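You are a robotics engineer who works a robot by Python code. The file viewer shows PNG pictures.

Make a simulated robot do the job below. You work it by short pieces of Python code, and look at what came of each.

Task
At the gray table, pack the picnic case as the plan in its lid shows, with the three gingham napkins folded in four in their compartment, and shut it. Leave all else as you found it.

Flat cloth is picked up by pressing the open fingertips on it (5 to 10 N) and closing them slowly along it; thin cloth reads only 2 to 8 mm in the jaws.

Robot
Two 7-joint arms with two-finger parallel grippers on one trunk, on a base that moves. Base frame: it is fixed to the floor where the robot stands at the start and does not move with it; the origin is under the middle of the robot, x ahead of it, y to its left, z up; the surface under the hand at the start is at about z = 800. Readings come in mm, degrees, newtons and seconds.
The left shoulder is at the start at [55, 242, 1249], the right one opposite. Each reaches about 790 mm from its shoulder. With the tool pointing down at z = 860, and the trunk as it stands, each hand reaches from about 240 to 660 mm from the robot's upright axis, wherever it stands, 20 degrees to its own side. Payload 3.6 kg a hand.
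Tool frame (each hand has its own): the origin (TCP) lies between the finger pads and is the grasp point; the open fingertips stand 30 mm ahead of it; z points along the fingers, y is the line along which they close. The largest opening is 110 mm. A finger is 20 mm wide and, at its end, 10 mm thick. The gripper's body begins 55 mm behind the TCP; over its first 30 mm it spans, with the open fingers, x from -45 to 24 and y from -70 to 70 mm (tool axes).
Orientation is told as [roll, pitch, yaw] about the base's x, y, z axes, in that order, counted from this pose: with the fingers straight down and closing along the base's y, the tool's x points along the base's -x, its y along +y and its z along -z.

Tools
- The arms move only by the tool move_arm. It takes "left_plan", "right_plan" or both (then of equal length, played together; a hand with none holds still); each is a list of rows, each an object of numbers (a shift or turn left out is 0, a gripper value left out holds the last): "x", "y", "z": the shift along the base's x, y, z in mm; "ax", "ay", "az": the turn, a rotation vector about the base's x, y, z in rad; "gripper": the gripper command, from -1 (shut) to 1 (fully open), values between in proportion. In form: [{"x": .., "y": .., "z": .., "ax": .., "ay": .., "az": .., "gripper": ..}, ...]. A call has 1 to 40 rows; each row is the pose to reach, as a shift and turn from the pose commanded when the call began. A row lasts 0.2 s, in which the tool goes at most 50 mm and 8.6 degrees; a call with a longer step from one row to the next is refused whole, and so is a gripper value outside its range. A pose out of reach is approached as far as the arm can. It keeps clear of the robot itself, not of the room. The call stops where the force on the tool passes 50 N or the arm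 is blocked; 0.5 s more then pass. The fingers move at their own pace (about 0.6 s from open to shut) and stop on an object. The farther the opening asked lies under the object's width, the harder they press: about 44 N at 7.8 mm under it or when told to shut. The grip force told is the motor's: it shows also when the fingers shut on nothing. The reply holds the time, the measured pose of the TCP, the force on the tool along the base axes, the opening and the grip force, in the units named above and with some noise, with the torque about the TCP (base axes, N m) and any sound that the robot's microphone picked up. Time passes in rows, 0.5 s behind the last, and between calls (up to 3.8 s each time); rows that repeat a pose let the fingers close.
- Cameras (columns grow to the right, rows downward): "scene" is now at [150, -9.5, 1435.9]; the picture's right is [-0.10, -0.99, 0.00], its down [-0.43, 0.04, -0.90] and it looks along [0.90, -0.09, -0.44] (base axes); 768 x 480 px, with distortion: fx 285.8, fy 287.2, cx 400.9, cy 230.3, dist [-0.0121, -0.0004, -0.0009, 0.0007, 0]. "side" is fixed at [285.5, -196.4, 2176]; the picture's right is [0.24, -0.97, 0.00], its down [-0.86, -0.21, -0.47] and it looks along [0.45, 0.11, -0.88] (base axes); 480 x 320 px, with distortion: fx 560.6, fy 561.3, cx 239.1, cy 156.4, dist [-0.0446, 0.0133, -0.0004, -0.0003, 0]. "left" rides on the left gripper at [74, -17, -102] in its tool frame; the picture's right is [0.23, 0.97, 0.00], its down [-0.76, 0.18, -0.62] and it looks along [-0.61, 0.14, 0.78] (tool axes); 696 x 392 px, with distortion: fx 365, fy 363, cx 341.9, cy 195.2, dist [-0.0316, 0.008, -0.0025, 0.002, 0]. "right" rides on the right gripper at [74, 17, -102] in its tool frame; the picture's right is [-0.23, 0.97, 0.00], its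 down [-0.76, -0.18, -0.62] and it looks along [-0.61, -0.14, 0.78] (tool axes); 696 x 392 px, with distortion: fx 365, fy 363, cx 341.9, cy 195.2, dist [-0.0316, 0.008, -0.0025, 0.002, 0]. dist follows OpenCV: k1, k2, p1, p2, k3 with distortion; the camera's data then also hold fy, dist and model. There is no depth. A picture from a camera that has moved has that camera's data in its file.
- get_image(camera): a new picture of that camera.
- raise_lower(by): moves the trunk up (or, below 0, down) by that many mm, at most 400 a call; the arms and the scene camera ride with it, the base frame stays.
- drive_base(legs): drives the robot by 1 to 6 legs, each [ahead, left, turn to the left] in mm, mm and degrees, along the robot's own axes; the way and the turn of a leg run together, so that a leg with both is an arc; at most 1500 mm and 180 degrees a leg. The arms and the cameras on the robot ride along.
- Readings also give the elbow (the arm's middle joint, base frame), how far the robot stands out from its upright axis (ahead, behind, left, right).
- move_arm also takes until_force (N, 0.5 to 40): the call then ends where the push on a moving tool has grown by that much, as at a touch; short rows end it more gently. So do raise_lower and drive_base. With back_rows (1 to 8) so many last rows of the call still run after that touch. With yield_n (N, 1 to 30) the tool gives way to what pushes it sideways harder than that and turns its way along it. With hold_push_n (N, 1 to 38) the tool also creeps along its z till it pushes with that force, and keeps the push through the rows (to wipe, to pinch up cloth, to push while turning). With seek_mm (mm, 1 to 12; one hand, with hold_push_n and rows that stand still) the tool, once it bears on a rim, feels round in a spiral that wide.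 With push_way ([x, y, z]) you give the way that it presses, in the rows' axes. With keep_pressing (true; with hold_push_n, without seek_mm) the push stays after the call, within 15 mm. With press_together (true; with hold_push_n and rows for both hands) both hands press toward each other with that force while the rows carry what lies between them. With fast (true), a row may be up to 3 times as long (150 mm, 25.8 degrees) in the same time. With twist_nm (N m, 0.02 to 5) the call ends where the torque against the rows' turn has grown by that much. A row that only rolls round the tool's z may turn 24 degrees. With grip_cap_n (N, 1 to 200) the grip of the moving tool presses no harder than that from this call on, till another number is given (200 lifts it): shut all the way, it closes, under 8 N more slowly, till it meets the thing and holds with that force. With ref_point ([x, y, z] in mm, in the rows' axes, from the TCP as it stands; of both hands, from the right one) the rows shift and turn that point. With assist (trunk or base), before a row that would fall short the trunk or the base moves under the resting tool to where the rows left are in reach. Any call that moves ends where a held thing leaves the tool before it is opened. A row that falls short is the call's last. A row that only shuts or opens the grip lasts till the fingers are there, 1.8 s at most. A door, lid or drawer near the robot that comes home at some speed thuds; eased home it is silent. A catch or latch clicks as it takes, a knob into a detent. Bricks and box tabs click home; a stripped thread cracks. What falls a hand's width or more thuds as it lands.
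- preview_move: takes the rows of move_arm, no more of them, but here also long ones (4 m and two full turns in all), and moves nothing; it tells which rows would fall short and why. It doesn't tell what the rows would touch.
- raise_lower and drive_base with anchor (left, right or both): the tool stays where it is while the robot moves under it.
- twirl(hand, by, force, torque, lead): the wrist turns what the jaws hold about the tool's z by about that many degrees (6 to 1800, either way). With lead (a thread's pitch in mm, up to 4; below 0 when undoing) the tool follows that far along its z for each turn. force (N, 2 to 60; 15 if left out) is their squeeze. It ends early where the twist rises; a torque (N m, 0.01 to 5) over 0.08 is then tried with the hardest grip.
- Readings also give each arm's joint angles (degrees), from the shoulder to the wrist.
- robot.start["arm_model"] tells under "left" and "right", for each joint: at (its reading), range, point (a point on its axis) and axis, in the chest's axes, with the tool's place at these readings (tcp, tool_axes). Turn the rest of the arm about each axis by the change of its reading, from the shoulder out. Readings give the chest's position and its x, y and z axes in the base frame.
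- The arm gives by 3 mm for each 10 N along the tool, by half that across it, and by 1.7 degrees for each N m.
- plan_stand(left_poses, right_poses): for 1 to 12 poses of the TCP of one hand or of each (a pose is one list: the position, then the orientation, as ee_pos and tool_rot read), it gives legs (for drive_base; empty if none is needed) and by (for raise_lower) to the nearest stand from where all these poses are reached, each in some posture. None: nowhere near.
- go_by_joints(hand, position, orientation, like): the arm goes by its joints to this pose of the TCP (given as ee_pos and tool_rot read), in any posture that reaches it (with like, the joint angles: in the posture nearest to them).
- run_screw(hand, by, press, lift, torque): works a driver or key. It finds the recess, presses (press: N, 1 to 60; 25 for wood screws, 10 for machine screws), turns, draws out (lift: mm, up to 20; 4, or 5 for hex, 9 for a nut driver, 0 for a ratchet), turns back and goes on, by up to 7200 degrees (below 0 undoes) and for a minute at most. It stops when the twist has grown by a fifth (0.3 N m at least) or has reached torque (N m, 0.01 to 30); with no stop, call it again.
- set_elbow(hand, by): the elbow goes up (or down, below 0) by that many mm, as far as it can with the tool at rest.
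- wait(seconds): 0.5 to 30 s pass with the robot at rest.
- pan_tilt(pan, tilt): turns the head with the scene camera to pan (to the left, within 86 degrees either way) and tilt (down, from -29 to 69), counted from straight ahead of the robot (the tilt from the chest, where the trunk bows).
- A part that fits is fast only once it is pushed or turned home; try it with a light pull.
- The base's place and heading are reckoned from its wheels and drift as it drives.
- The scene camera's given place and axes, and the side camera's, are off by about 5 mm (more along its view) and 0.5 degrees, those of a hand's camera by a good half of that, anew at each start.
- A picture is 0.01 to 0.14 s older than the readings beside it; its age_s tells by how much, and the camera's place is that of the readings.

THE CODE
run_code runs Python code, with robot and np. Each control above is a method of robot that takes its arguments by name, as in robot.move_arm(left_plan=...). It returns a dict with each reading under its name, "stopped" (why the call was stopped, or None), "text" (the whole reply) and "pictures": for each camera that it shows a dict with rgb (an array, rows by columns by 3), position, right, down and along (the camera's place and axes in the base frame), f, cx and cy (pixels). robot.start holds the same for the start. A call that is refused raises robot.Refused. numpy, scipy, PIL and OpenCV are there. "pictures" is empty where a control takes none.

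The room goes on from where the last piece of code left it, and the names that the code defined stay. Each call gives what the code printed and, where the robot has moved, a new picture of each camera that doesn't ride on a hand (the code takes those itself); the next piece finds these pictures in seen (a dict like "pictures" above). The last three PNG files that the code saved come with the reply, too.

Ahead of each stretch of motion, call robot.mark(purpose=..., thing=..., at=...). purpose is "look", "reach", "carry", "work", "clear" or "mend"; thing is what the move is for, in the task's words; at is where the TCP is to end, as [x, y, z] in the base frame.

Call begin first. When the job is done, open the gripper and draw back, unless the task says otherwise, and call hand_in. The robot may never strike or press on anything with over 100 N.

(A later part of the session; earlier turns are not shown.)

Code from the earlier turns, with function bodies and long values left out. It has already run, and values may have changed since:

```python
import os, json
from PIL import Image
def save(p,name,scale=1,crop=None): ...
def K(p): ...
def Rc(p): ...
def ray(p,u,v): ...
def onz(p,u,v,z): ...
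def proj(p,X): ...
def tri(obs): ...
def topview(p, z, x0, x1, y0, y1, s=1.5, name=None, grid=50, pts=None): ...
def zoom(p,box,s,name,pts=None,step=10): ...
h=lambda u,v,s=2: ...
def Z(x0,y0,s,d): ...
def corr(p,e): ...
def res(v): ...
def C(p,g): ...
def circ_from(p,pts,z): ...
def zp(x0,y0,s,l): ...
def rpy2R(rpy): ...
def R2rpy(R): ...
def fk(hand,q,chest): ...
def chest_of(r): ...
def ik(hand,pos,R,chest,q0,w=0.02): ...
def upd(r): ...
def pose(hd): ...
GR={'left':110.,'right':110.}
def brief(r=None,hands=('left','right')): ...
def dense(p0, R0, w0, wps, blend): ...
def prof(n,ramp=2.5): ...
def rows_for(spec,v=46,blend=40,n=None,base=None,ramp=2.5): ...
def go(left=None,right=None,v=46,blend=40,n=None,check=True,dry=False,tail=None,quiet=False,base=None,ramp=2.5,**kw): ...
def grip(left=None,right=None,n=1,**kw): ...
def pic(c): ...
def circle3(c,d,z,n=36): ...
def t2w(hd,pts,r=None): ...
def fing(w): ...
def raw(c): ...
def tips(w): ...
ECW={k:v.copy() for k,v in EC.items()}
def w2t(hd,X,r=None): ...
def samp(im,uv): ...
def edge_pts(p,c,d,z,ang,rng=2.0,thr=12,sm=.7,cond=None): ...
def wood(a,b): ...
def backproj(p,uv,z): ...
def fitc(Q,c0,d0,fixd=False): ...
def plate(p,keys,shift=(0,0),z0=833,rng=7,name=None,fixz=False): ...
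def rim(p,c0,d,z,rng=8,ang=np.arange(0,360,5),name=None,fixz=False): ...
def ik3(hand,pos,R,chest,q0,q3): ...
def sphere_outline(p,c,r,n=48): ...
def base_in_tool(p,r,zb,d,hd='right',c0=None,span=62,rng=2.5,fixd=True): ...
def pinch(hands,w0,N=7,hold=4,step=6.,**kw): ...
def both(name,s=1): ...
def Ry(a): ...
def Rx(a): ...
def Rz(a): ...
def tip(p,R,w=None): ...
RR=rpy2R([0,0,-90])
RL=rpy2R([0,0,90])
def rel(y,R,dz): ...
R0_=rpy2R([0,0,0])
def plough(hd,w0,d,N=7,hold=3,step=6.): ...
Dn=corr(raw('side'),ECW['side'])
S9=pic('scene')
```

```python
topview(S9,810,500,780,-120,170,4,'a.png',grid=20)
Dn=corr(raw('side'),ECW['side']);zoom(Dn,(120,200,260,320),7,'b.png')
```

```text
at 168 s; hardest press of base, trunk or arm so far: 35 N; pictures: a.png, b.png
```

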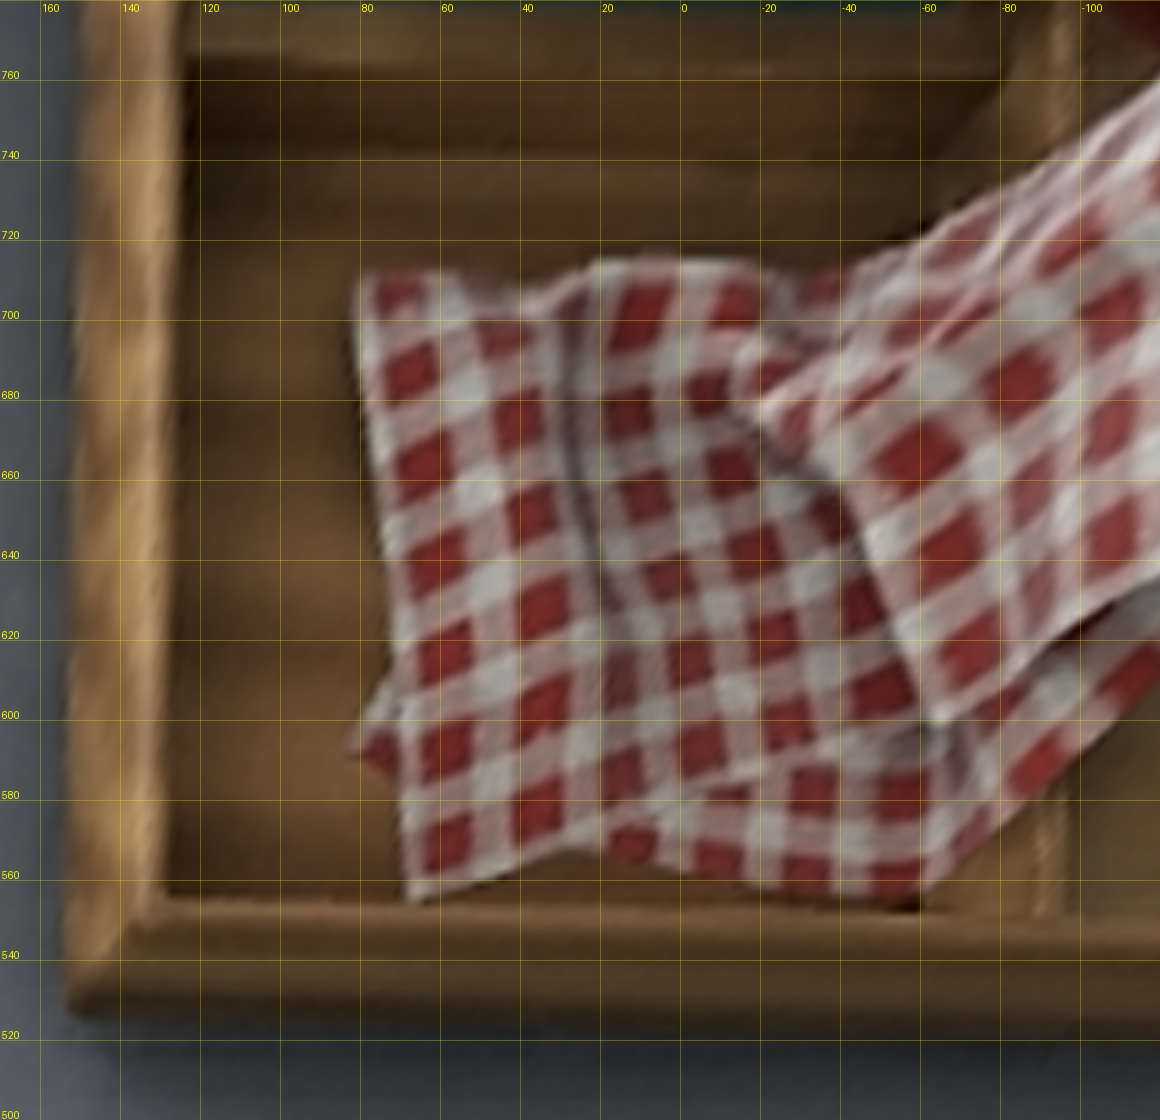

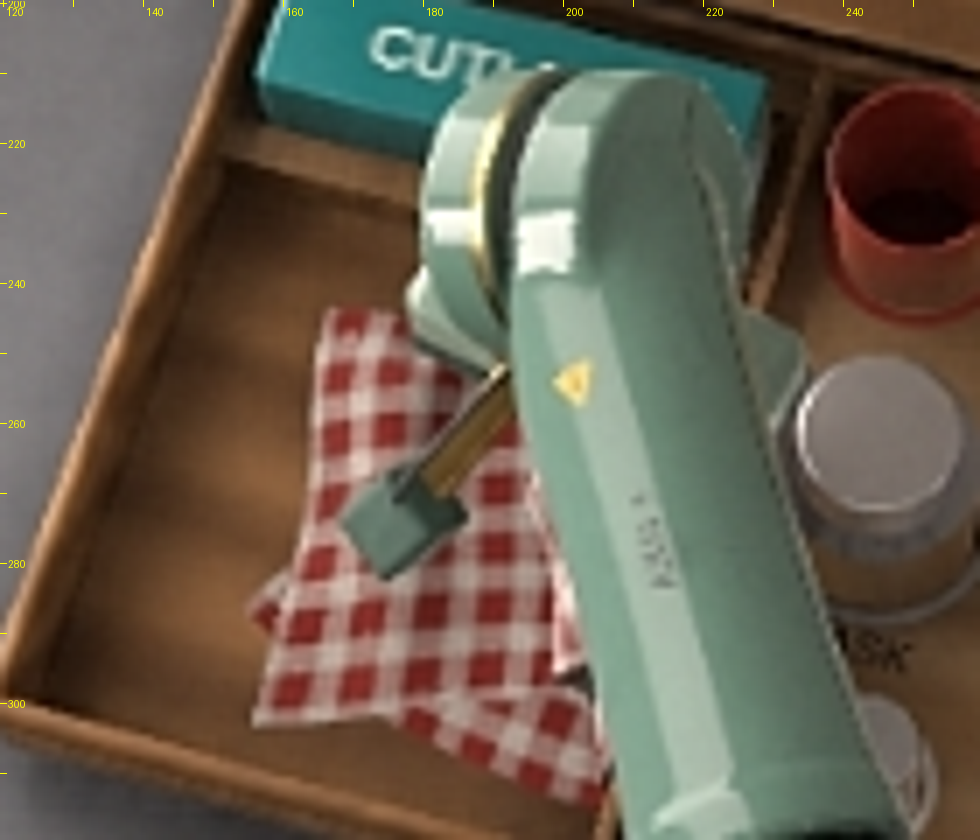

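```python
robot.mark(purpose="mend",thing="red napkin, back on the table",at=[540,215,845])
go(right=[([630,30,1090],[0,0,-20]),([620,110,1165],None),([535,440,1150],[0,0,-22]),([532,462,1112],None)],v=34,blend=[40,40,20],quiet=True)
go(right=[([532,425,1090],[0,0,-20]),([538,320,975],[0,0,-8]),tip([540,255,850],Rx(12)@R0_),tip([540,228,818],Rx(20)@R0_),tip([540,205,816],Rx(20)@R0_)],v=22,blend=20)
S9=pic('scene');topview(S9,804,420,680,130,560,3.2,'a.png',grid=20);save(pic('right'),'b.png',1.5)
```

```text
t 177.9 stopped=None base [134.3, 341.8, 0.4]
 R p[540.0, 194.1, 844.1] r[19.6, -0.1, 0.0] F[0.4, 0.0, 0.3] T[-0.03, 0.06, 0.01] w1.9 gf32.3 q[96, 50, -111, 121, -115, 62, -125] el[441, -123, 1123]
  right joints allow a turn about the tool's z of: [340.0, -50.0]
  hardest press of base, trunk or arm so far: 35 N
at 178 s; hardest press of base, trunk or arm so far: 35 N; pictures: scene, side, a.png, b.png
```

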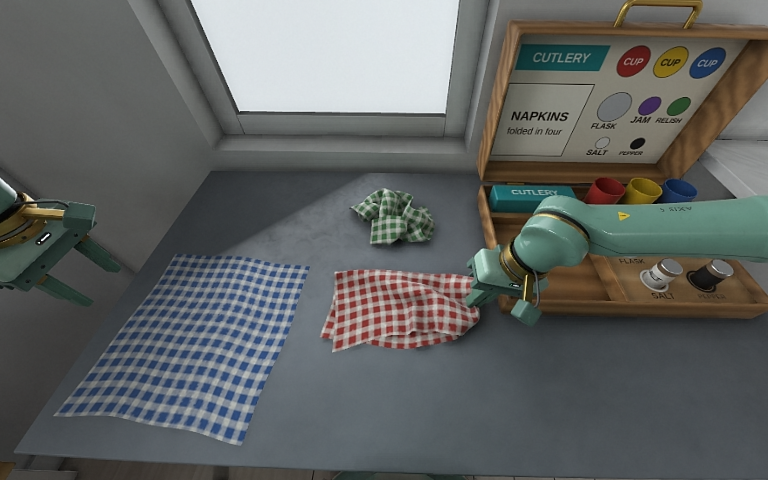

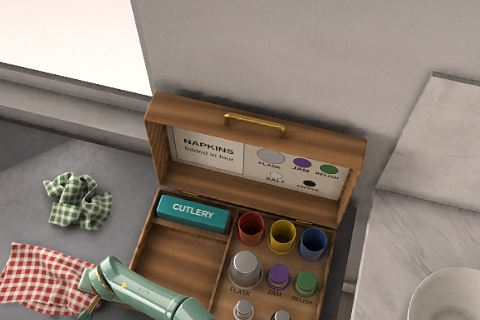

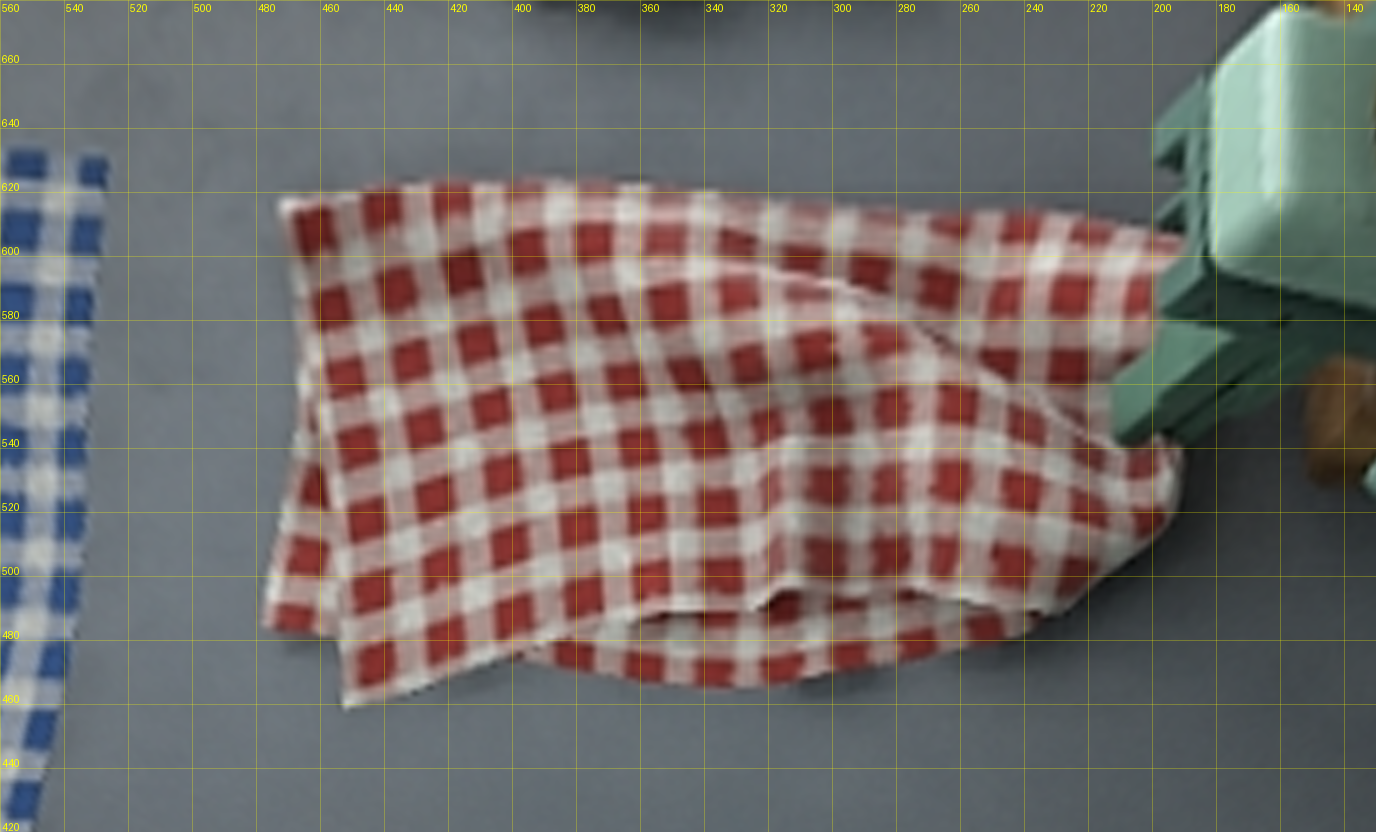

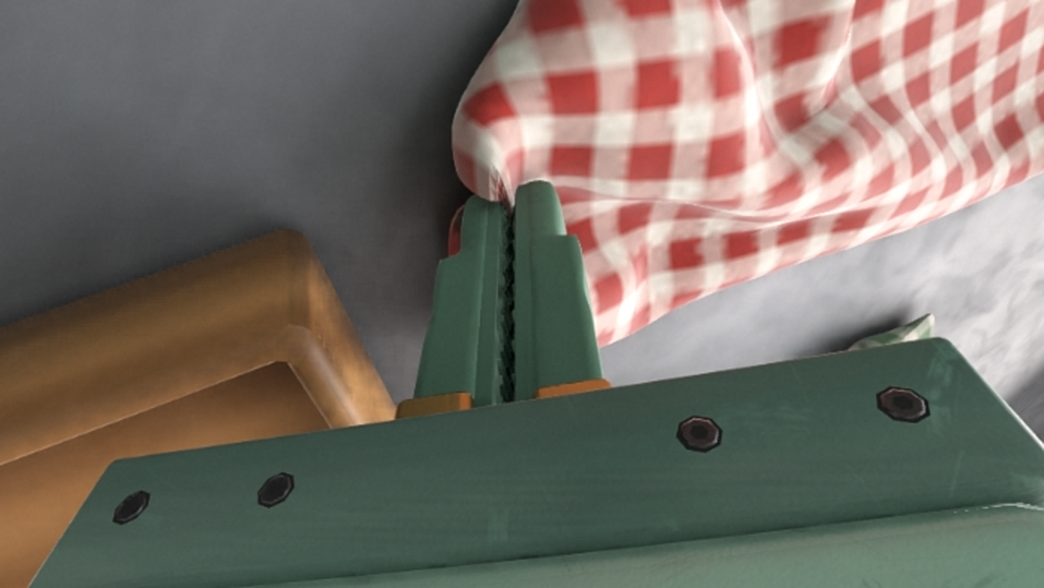

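```python
robot.mark(purpose="mend",thing="red napkin",at=[540,200,930])
go(right=[tip([540,203,817],Rx(20)@R0_,22)],n=2,quiet=True)
go(right=[tip([540,188,845],Rx(20)@R0_,30),([560,190,935],[0,0,-60],50)],blend=20)
S9=pic('scene');topview(S9,804,420,680,130,560,3.2,'a.png',grid=20);save(pic('right'),'b.png',1.5)
```

```text
t 180.9 stopped=None base [134.3, 341.7, 0.4]
 R p[559.2, 189.7, 935.2] r[0.2, 0.1, -60.1] F[0.3, 0.1, 0.1] T[-0.02, 0.04, 0.0] w49.1 gf0.1 q[109, 40, -104, 119, -117, 94, -70] el[474, -83, 1179]
  right joints allow a turn about the tool's z of: [270.0, -110.0]
  hardest press of base, trunk or arm so far: 35 N
at 181 s; hardest press of base, trunk or arm so far: 35 N; pictures: scene, side, a.png, b.png
```

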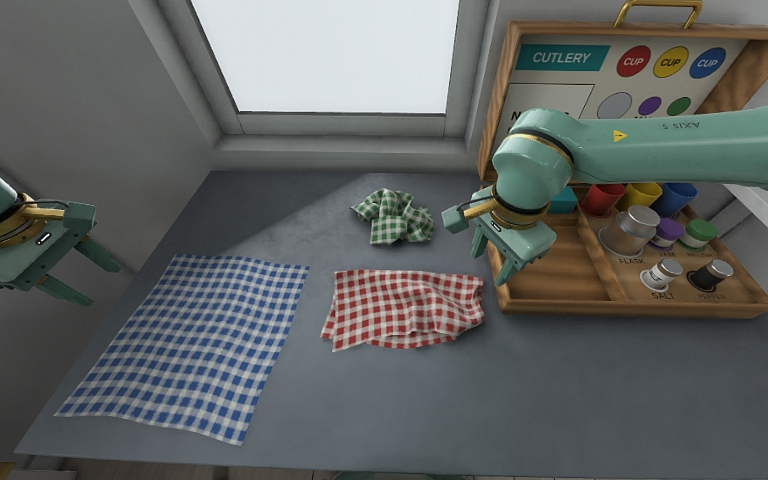

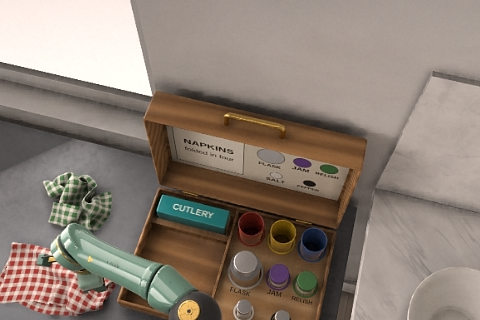

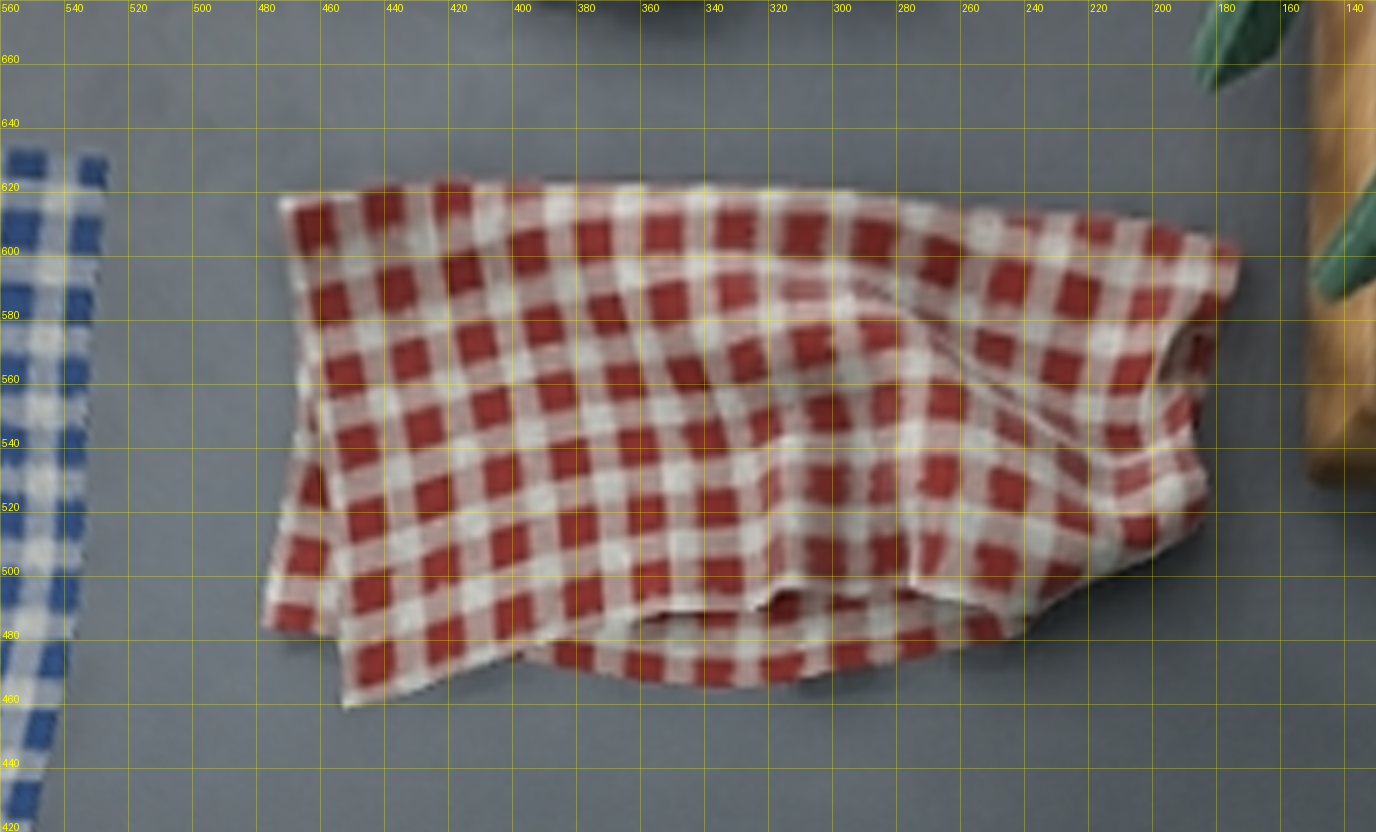

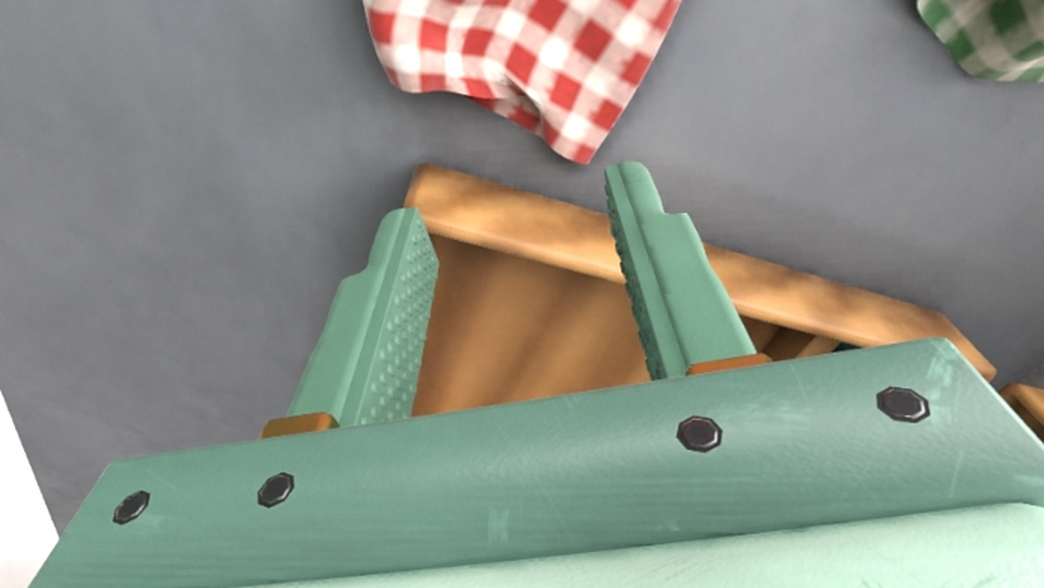

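```python
robot.mark(purpose="mend",thing="red napkin, crease ends",at=[595,192,832])
go(right=[([595,195,890],[0,0,-90],40)],left=[([560,600,935],None,48),([593,456,893],[0,0,90],48)],blend=40)
def duo(z,xr,yl,yr,name,s=3.5):
    topview(pic('left'),z+3,xr[0],xr[1],yl[0],yl[1],s,'t1.png',grid=20);topview(pic('right'),z,xr[0],xr[1],yr[0],yr[1],s,'t2.png',grid=20)
    Image.fromarray(np.hstack([np.array(Image.open('t1.png')),np.array(Image.open('t2.png'))])).save(name);os.remove('t1.png');os.remove('t2.png')
duo(808,(440,660),(390,520),(130,260),'a.png',5)
```

```text
t 183.5 stopped=None base [134.3, 341.8, 0.4]
 L p[593.4, 455.7, 893.5] r[0.2, -0.2, 89.5] F[-0.3, 0.2, 0.4] T[-0.03, -0.02, 0.0] w48.0 gf0.0 q[86, 32, -84, 107, -138, 112, -53] el[486, 724, 1083]
 R p[595.9, 195.1, 889.7] r[0.1, -0.3, -89.8] F[0.1, 0.2, 0.2] T[-0.03, 0.01, 0.01] w39.0 gf0.0 q[101, 36, -103, 109, -122, 93, -45] el[487, -65, 1143]
  left joints allow a turn about the tool's z of: [130.0, -240.0]
  right joints allow a turn about the tool's z of: [240.0, -130.0]
  hardest press of base, trunk or arm so far: 35 N
at 183 s; hardest press of base, trunk or arm so far: 35 N; pictures: scene, side, a.png
```

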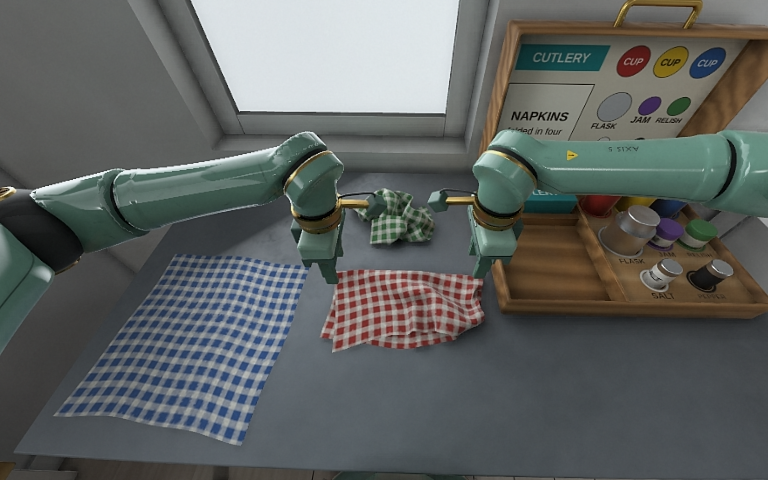

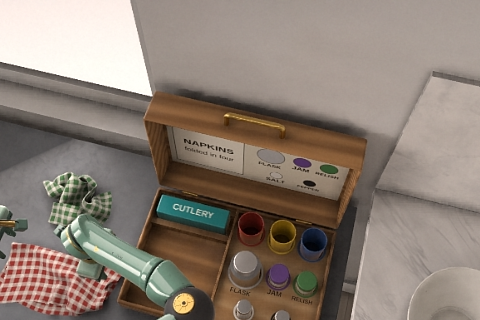

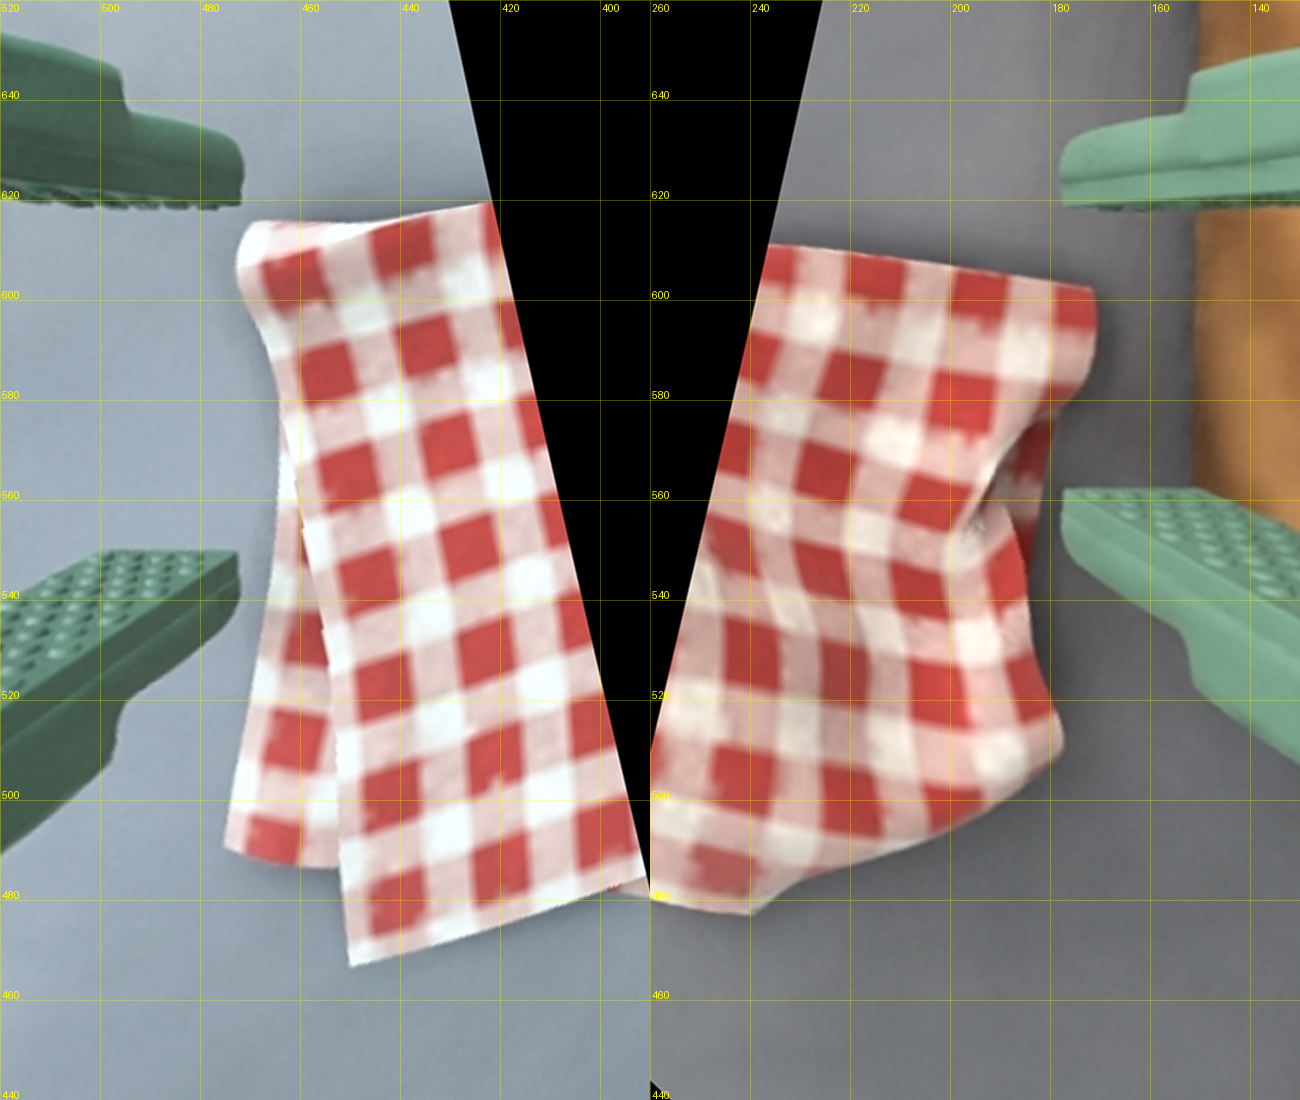

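```python
def pinch2(spec,N=7,hold=3,n=7):
    # spec: hand -> (start opening, total shift xy)
    pl={}
    for hd,(w0,sh) in spec.items():
        fs=[0]*hold+[(i+1)/n for i in range(n)]+[1,1]
        pl[hd+'_plan']=[dict(x=float(sh[0]*f),y=float(sh[1]*f),gripper=float(w0*(1-f)/55-1)) for f in fs];GR[hd]=0
    r=upd(robot.move_arm(**pl,hold_push_n=N));brief(r,tuple(spec));return r
go(right=[([594,195,836],[0,0,-90],42)],left=[([595,451,839],[0,0,90],48)],v=28,quiet=True)
pinch2({'left':(48,(22,0)),'right':(42,(-12,0))})
S9=pic('scene');topview(S9,804,420,680,130,560,3.2,'a.png',grid=20);both('b.png',1.1)
```

```text
t 188.0 stopped=None base [134.3, 341.8, 0.4]
 L p[615.3, 451.1, 834.8] r[0.0, 0.4, 90.3] F[-1.8, -0.3, 6.0] T[0.01, 0.12, -0.02] w2.2 gf33.7 q[80, 29, -86, 98, -140, 104, -54] el[484, 709, 1053]
 R p[582.0, 195.6, 831.3] r[0.1, 0.3, -90.3] F[2.1, 0.7, 6.7] T[0.0, 0.05, -0.01] w9.0 gf15.9 q[93, 36, -105, 109, -128, 87, -40] el[484, -64, 1108]
  left_mean force: [-2.05, -0.62, 6.48]
  right_mean force: [2.09, 1.07, 7.51]
  left joints allow a turn about the tool's z of: [130.0, -240.0]
  right joints allow a turn about the tool's z of: [240.0, -140.0]
  hardest press of base, trunk or arm so far: 35 N
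at 189 s; hardest press of base, trunk or arm so far: 35 N; pictures: scene, side, a.png, b.png
```

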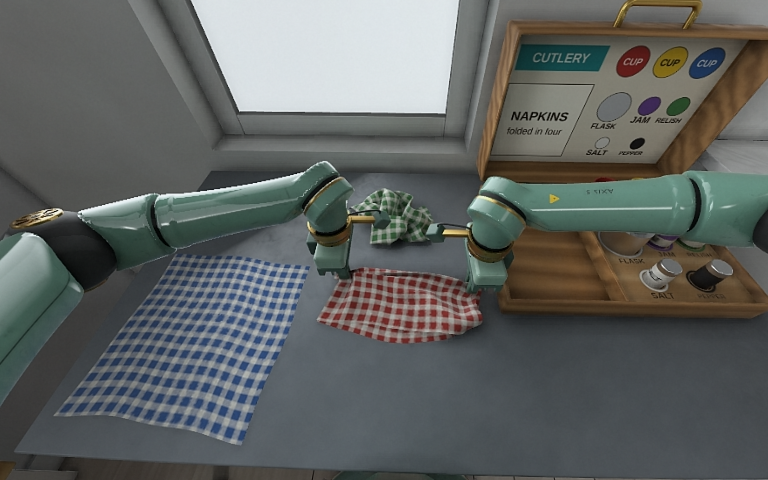

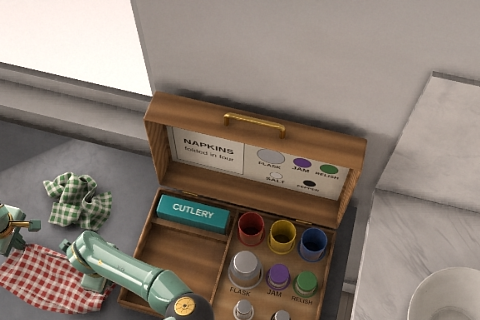

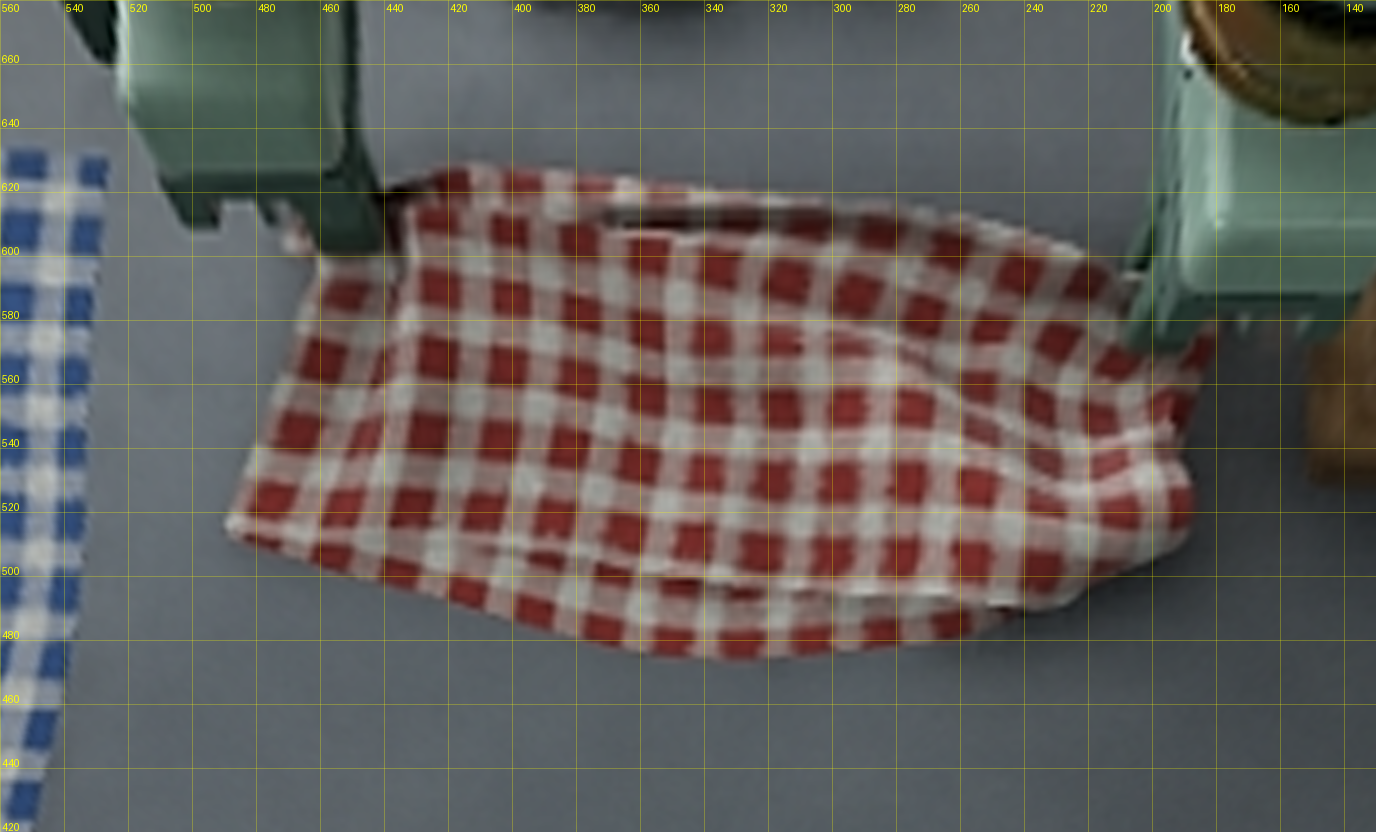

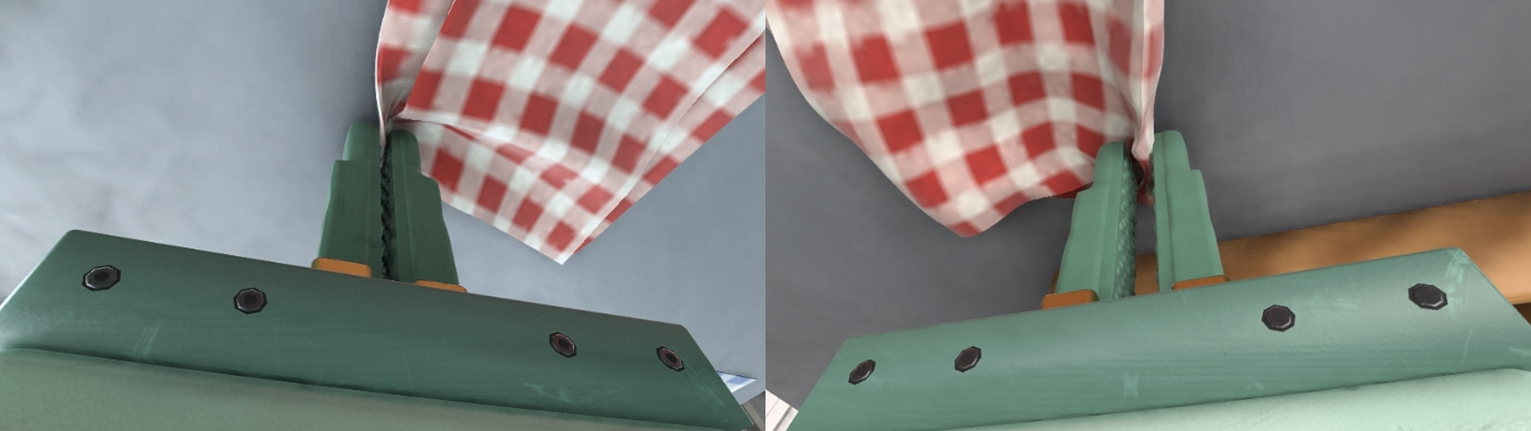

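```python
r=grip(right=0)
robot.mark(purpose="work",thing="red napkin",at=[460,215,982])
go(right=[([570,198,880],[0,0,-90]),([460,214,985],None)],left=[([590,455,883],[0,0,90]),([460.5,476,988],None)],v=28,blend=50)
S9=pic('scene');zoom(S9,(240,250,560,400),4,'a.png');both('b.png',1.1)
```

```text
t 189.3 stopped=None base [134.3, 341.7, 0.4]
 R p[581.9, 195.6, 831.3] r[0.1, 0.3, -90.3] F[2.1, 0.8, 6.2] T[-0.01, 0.06, -0.01] w8.8 gf15.3 q[93, 36, -105, 109, -128, 87, -40] el[484, -64, 1108]
  left_mean force: [-1.96, -0.51, 6.04]
  right_mean force: [2.04, 0.65, 6.17]
  right joints allow a turn about the tool's z of: [240.0, -140.0]
  hardest press of base, trunk or arm so far: 35 N
t 192.3 stopped=None base [134.3, 341.7, 0.4]
 L p[460.6, 475.8, 985.1] r[-0.1, -0.2, 90.1] F[-0.2, -1.3, 0.1] T[-0.05, 0.0, -0.02] w2.2 gf33.5 q[93, 40, -76, 139, -131, 125, -36] el[471, 760, 1123]
 R p[459.6, 213.2, 982.3] r[0.0, 0.0, -89.8] F[0.6, 1.4, 0.2] T[0.05, 0.06, 0.0] w8.2 gf12.9 q[109, 39, -93, 138, -116, 105, -24] el[478, -75, 1186]
  left joints allow a turn about the tool's z of: [150.0, -230.0]
  right joints allow a turn about the tool's z of: [230.0, -150.0]
  hardest press of base, trunk or arm so far: 35 N
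at 194 s; hardest press of base, trunk or arm so far: 35 N; pictures: scene, side, a.png, b.png
```

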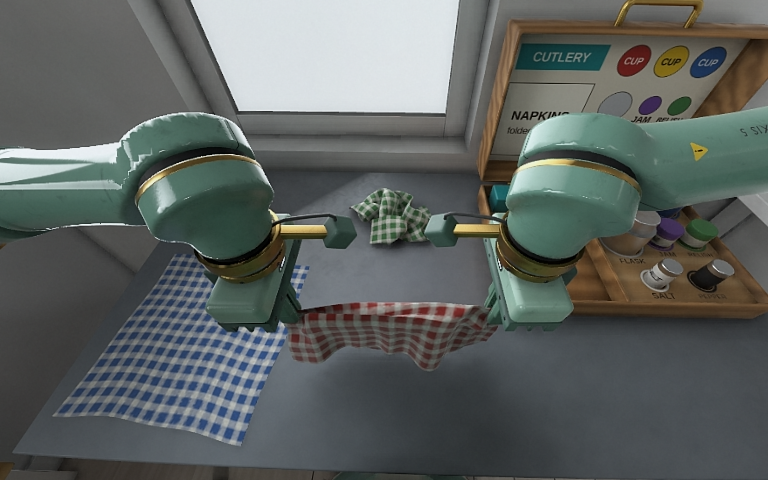

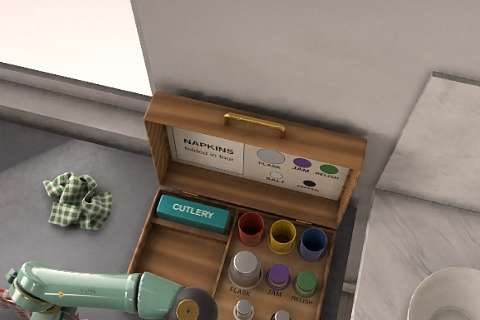

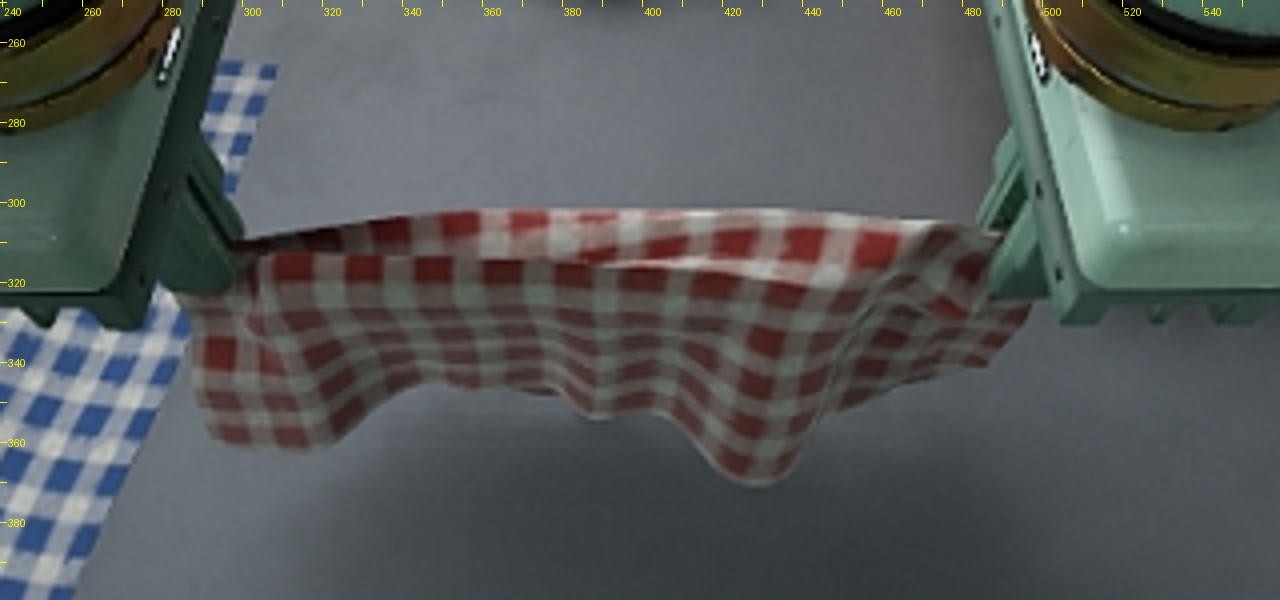

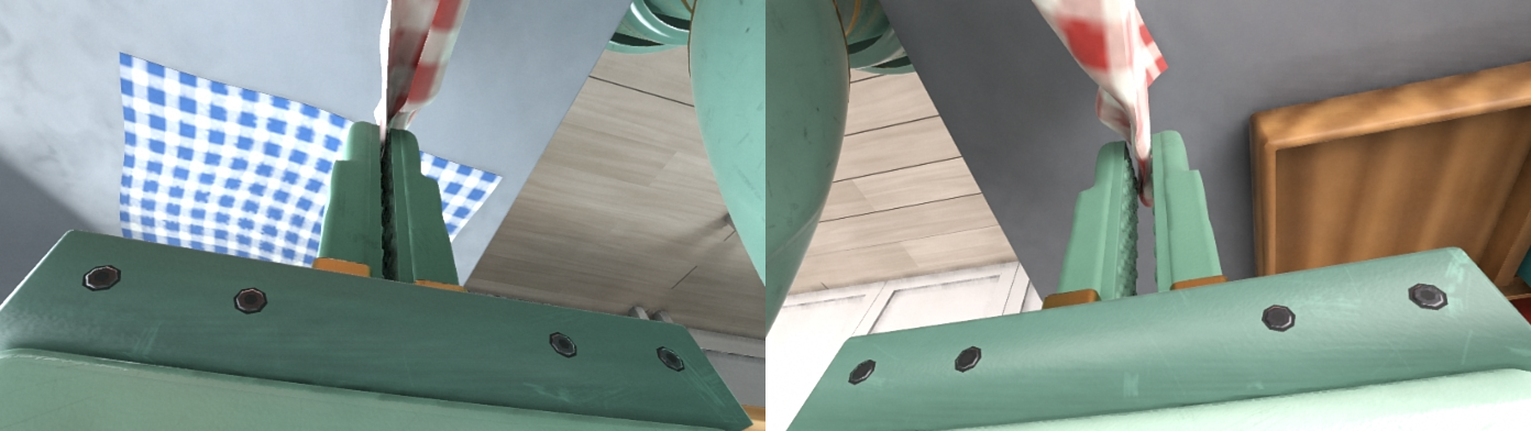

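```python
S9=pic('scene');zoom(S9,(400,280,520,385),10,'a.png');zoom(pic('right'),(230,0,430,220),4,'b.png');zoom(S9,(270,280,400,385),9,'c.png')
```

```text
at 194 s; hardest press of base, trunk or arm so far: 35 N; pictures: a.png, b.png, c.png
```

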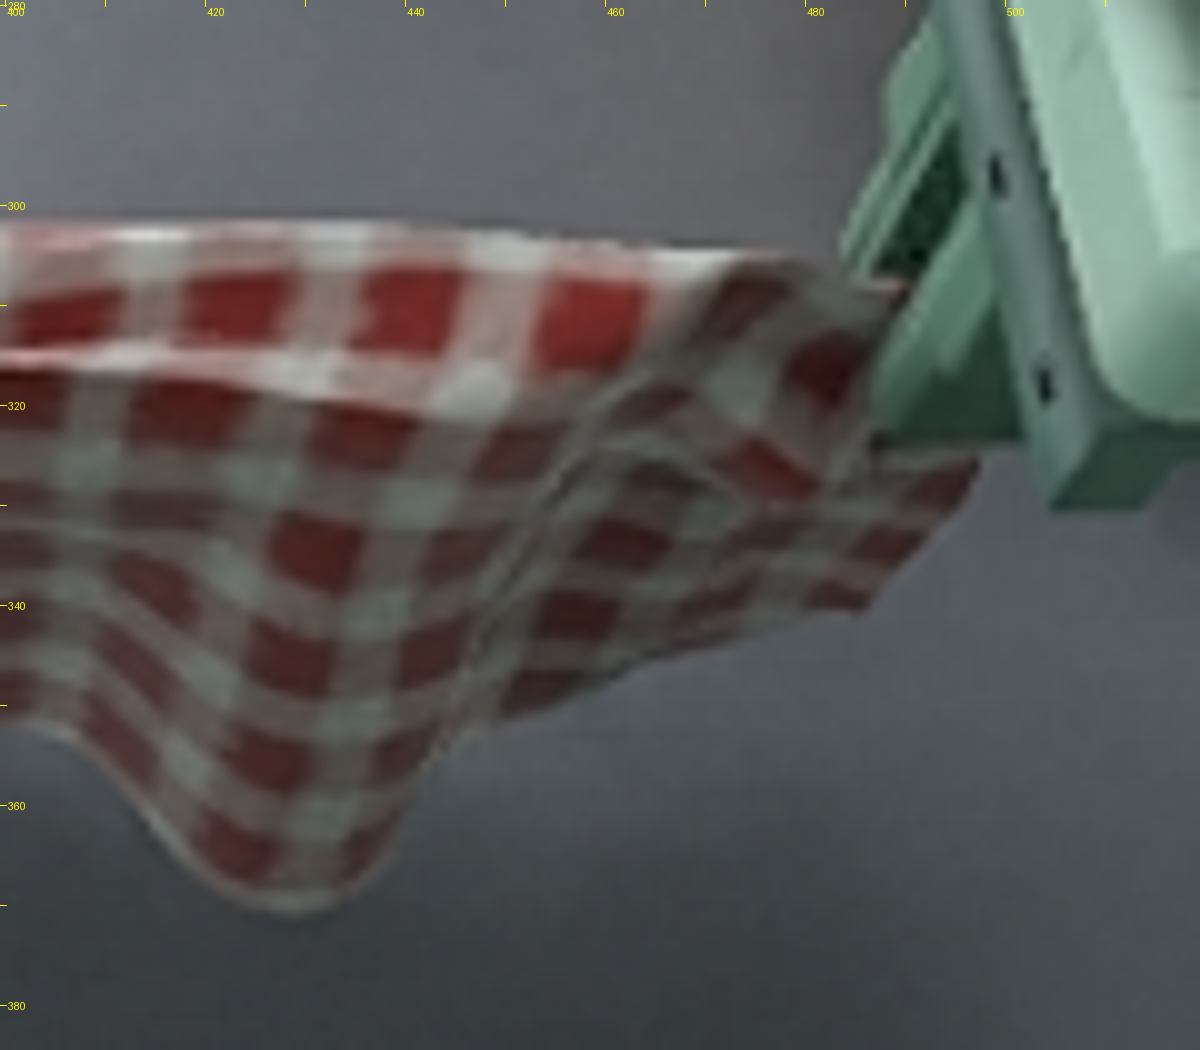

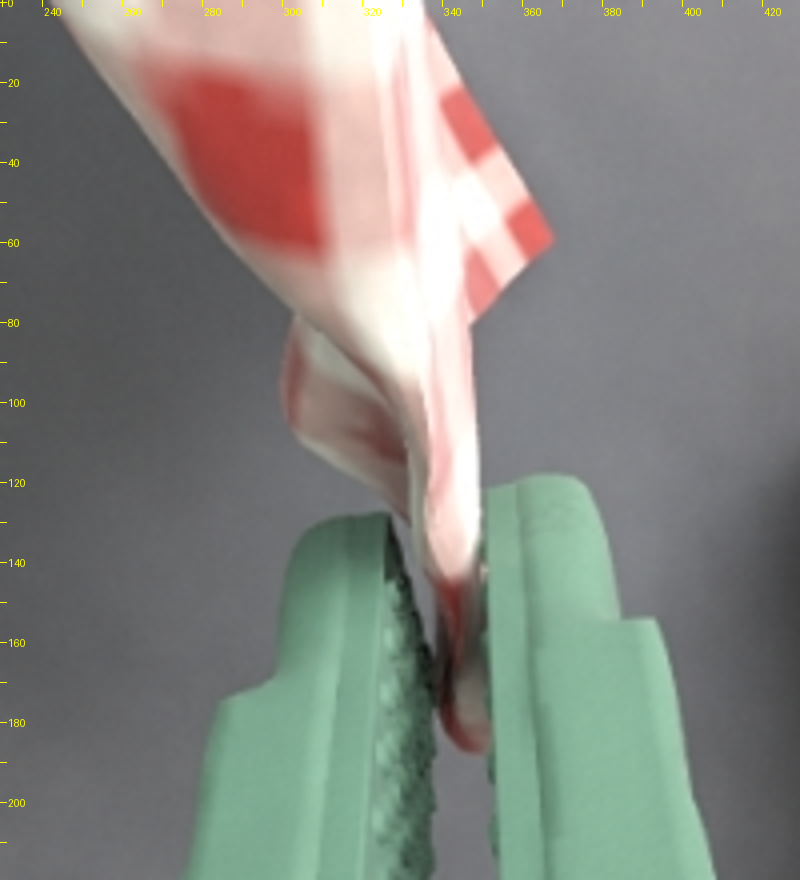

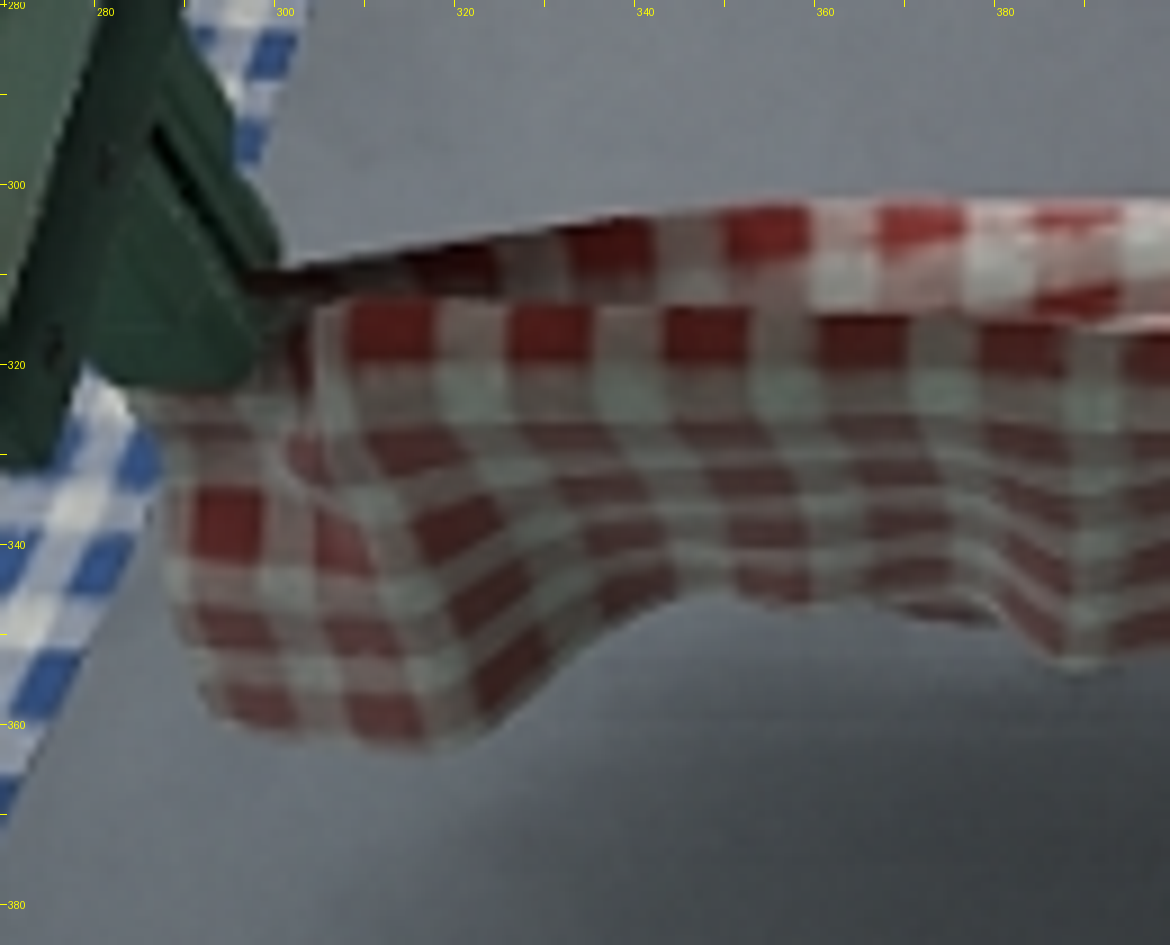

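```python
def laydown(yr,yl,x0=460,xe=615):
    path=[(x0+30,930,5),(x0+100,868,17),(xe-18,822,24),(xe,814,25)]
    go(right=[tip([x,yr,z],Ry(a)@RR) for x,z,a in path],left=[tip([x,yl,z+3],Ry(a)@RL) for x,z,a in path],v=22,blend=20,quiet=True)
    go(right=[tip([xe+2,yr,815],Ry(25)@RR,24)],left=[tip([xe+2,yl,818],Ry(25)@RL,24)],n=2,quiet=True)
laydown(213.5,475.5)
robot.mark(purpose="clear",thing="red napkin",at=[650,200,920])
go(right=[tip([640,213.5,838],Ry(25)@RR,28),tip([650,210,890],Ry(12)@RR,40)],left=[tip([640,475.5,841],Ry(25)@RL,28),tip([630,490,893],Ry(12)@RL,40)],blend=15)
S9=pic('scene');topview(S9,804,420,680,130,560,3.2,'a.png',grid=20);both('b.png',1.1)
```

```text
t 199.1 stopped=None base [134.3, 341.7, 0.4]
 L p[636.0, 491.0, 923.0] r[12.0, 0.2, 90.0] F[-0.2, 0.3, 0.0] T[-0.05, -0.02, 0.0] w41.3 gf0.1 q[94, 31, -87, 89, -126, 118, -72] el[495, 718, 1114]
 R p[656.2, 210.0, 919.6] r[-12.3, -0.1, -90.2] F[0.3, 0.0, 0.3] T[0.0, 0.03, 0.0] w38.2 gf0.1 q[104, 25, -103, 82, -107, 104, -68] el[514, -8, 1159]
  left joints allow a turn about the tool's z of: [100.0, -260.0]
  right joints allow a turn about the tool's z of: [260.0, -100.0]
  hardest press of base, trunk or arm so far: 35 N
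at 199 s; hardest press of base, trunk or arm so far: 35 N; pictures: scene, side, a.png, b.png
```

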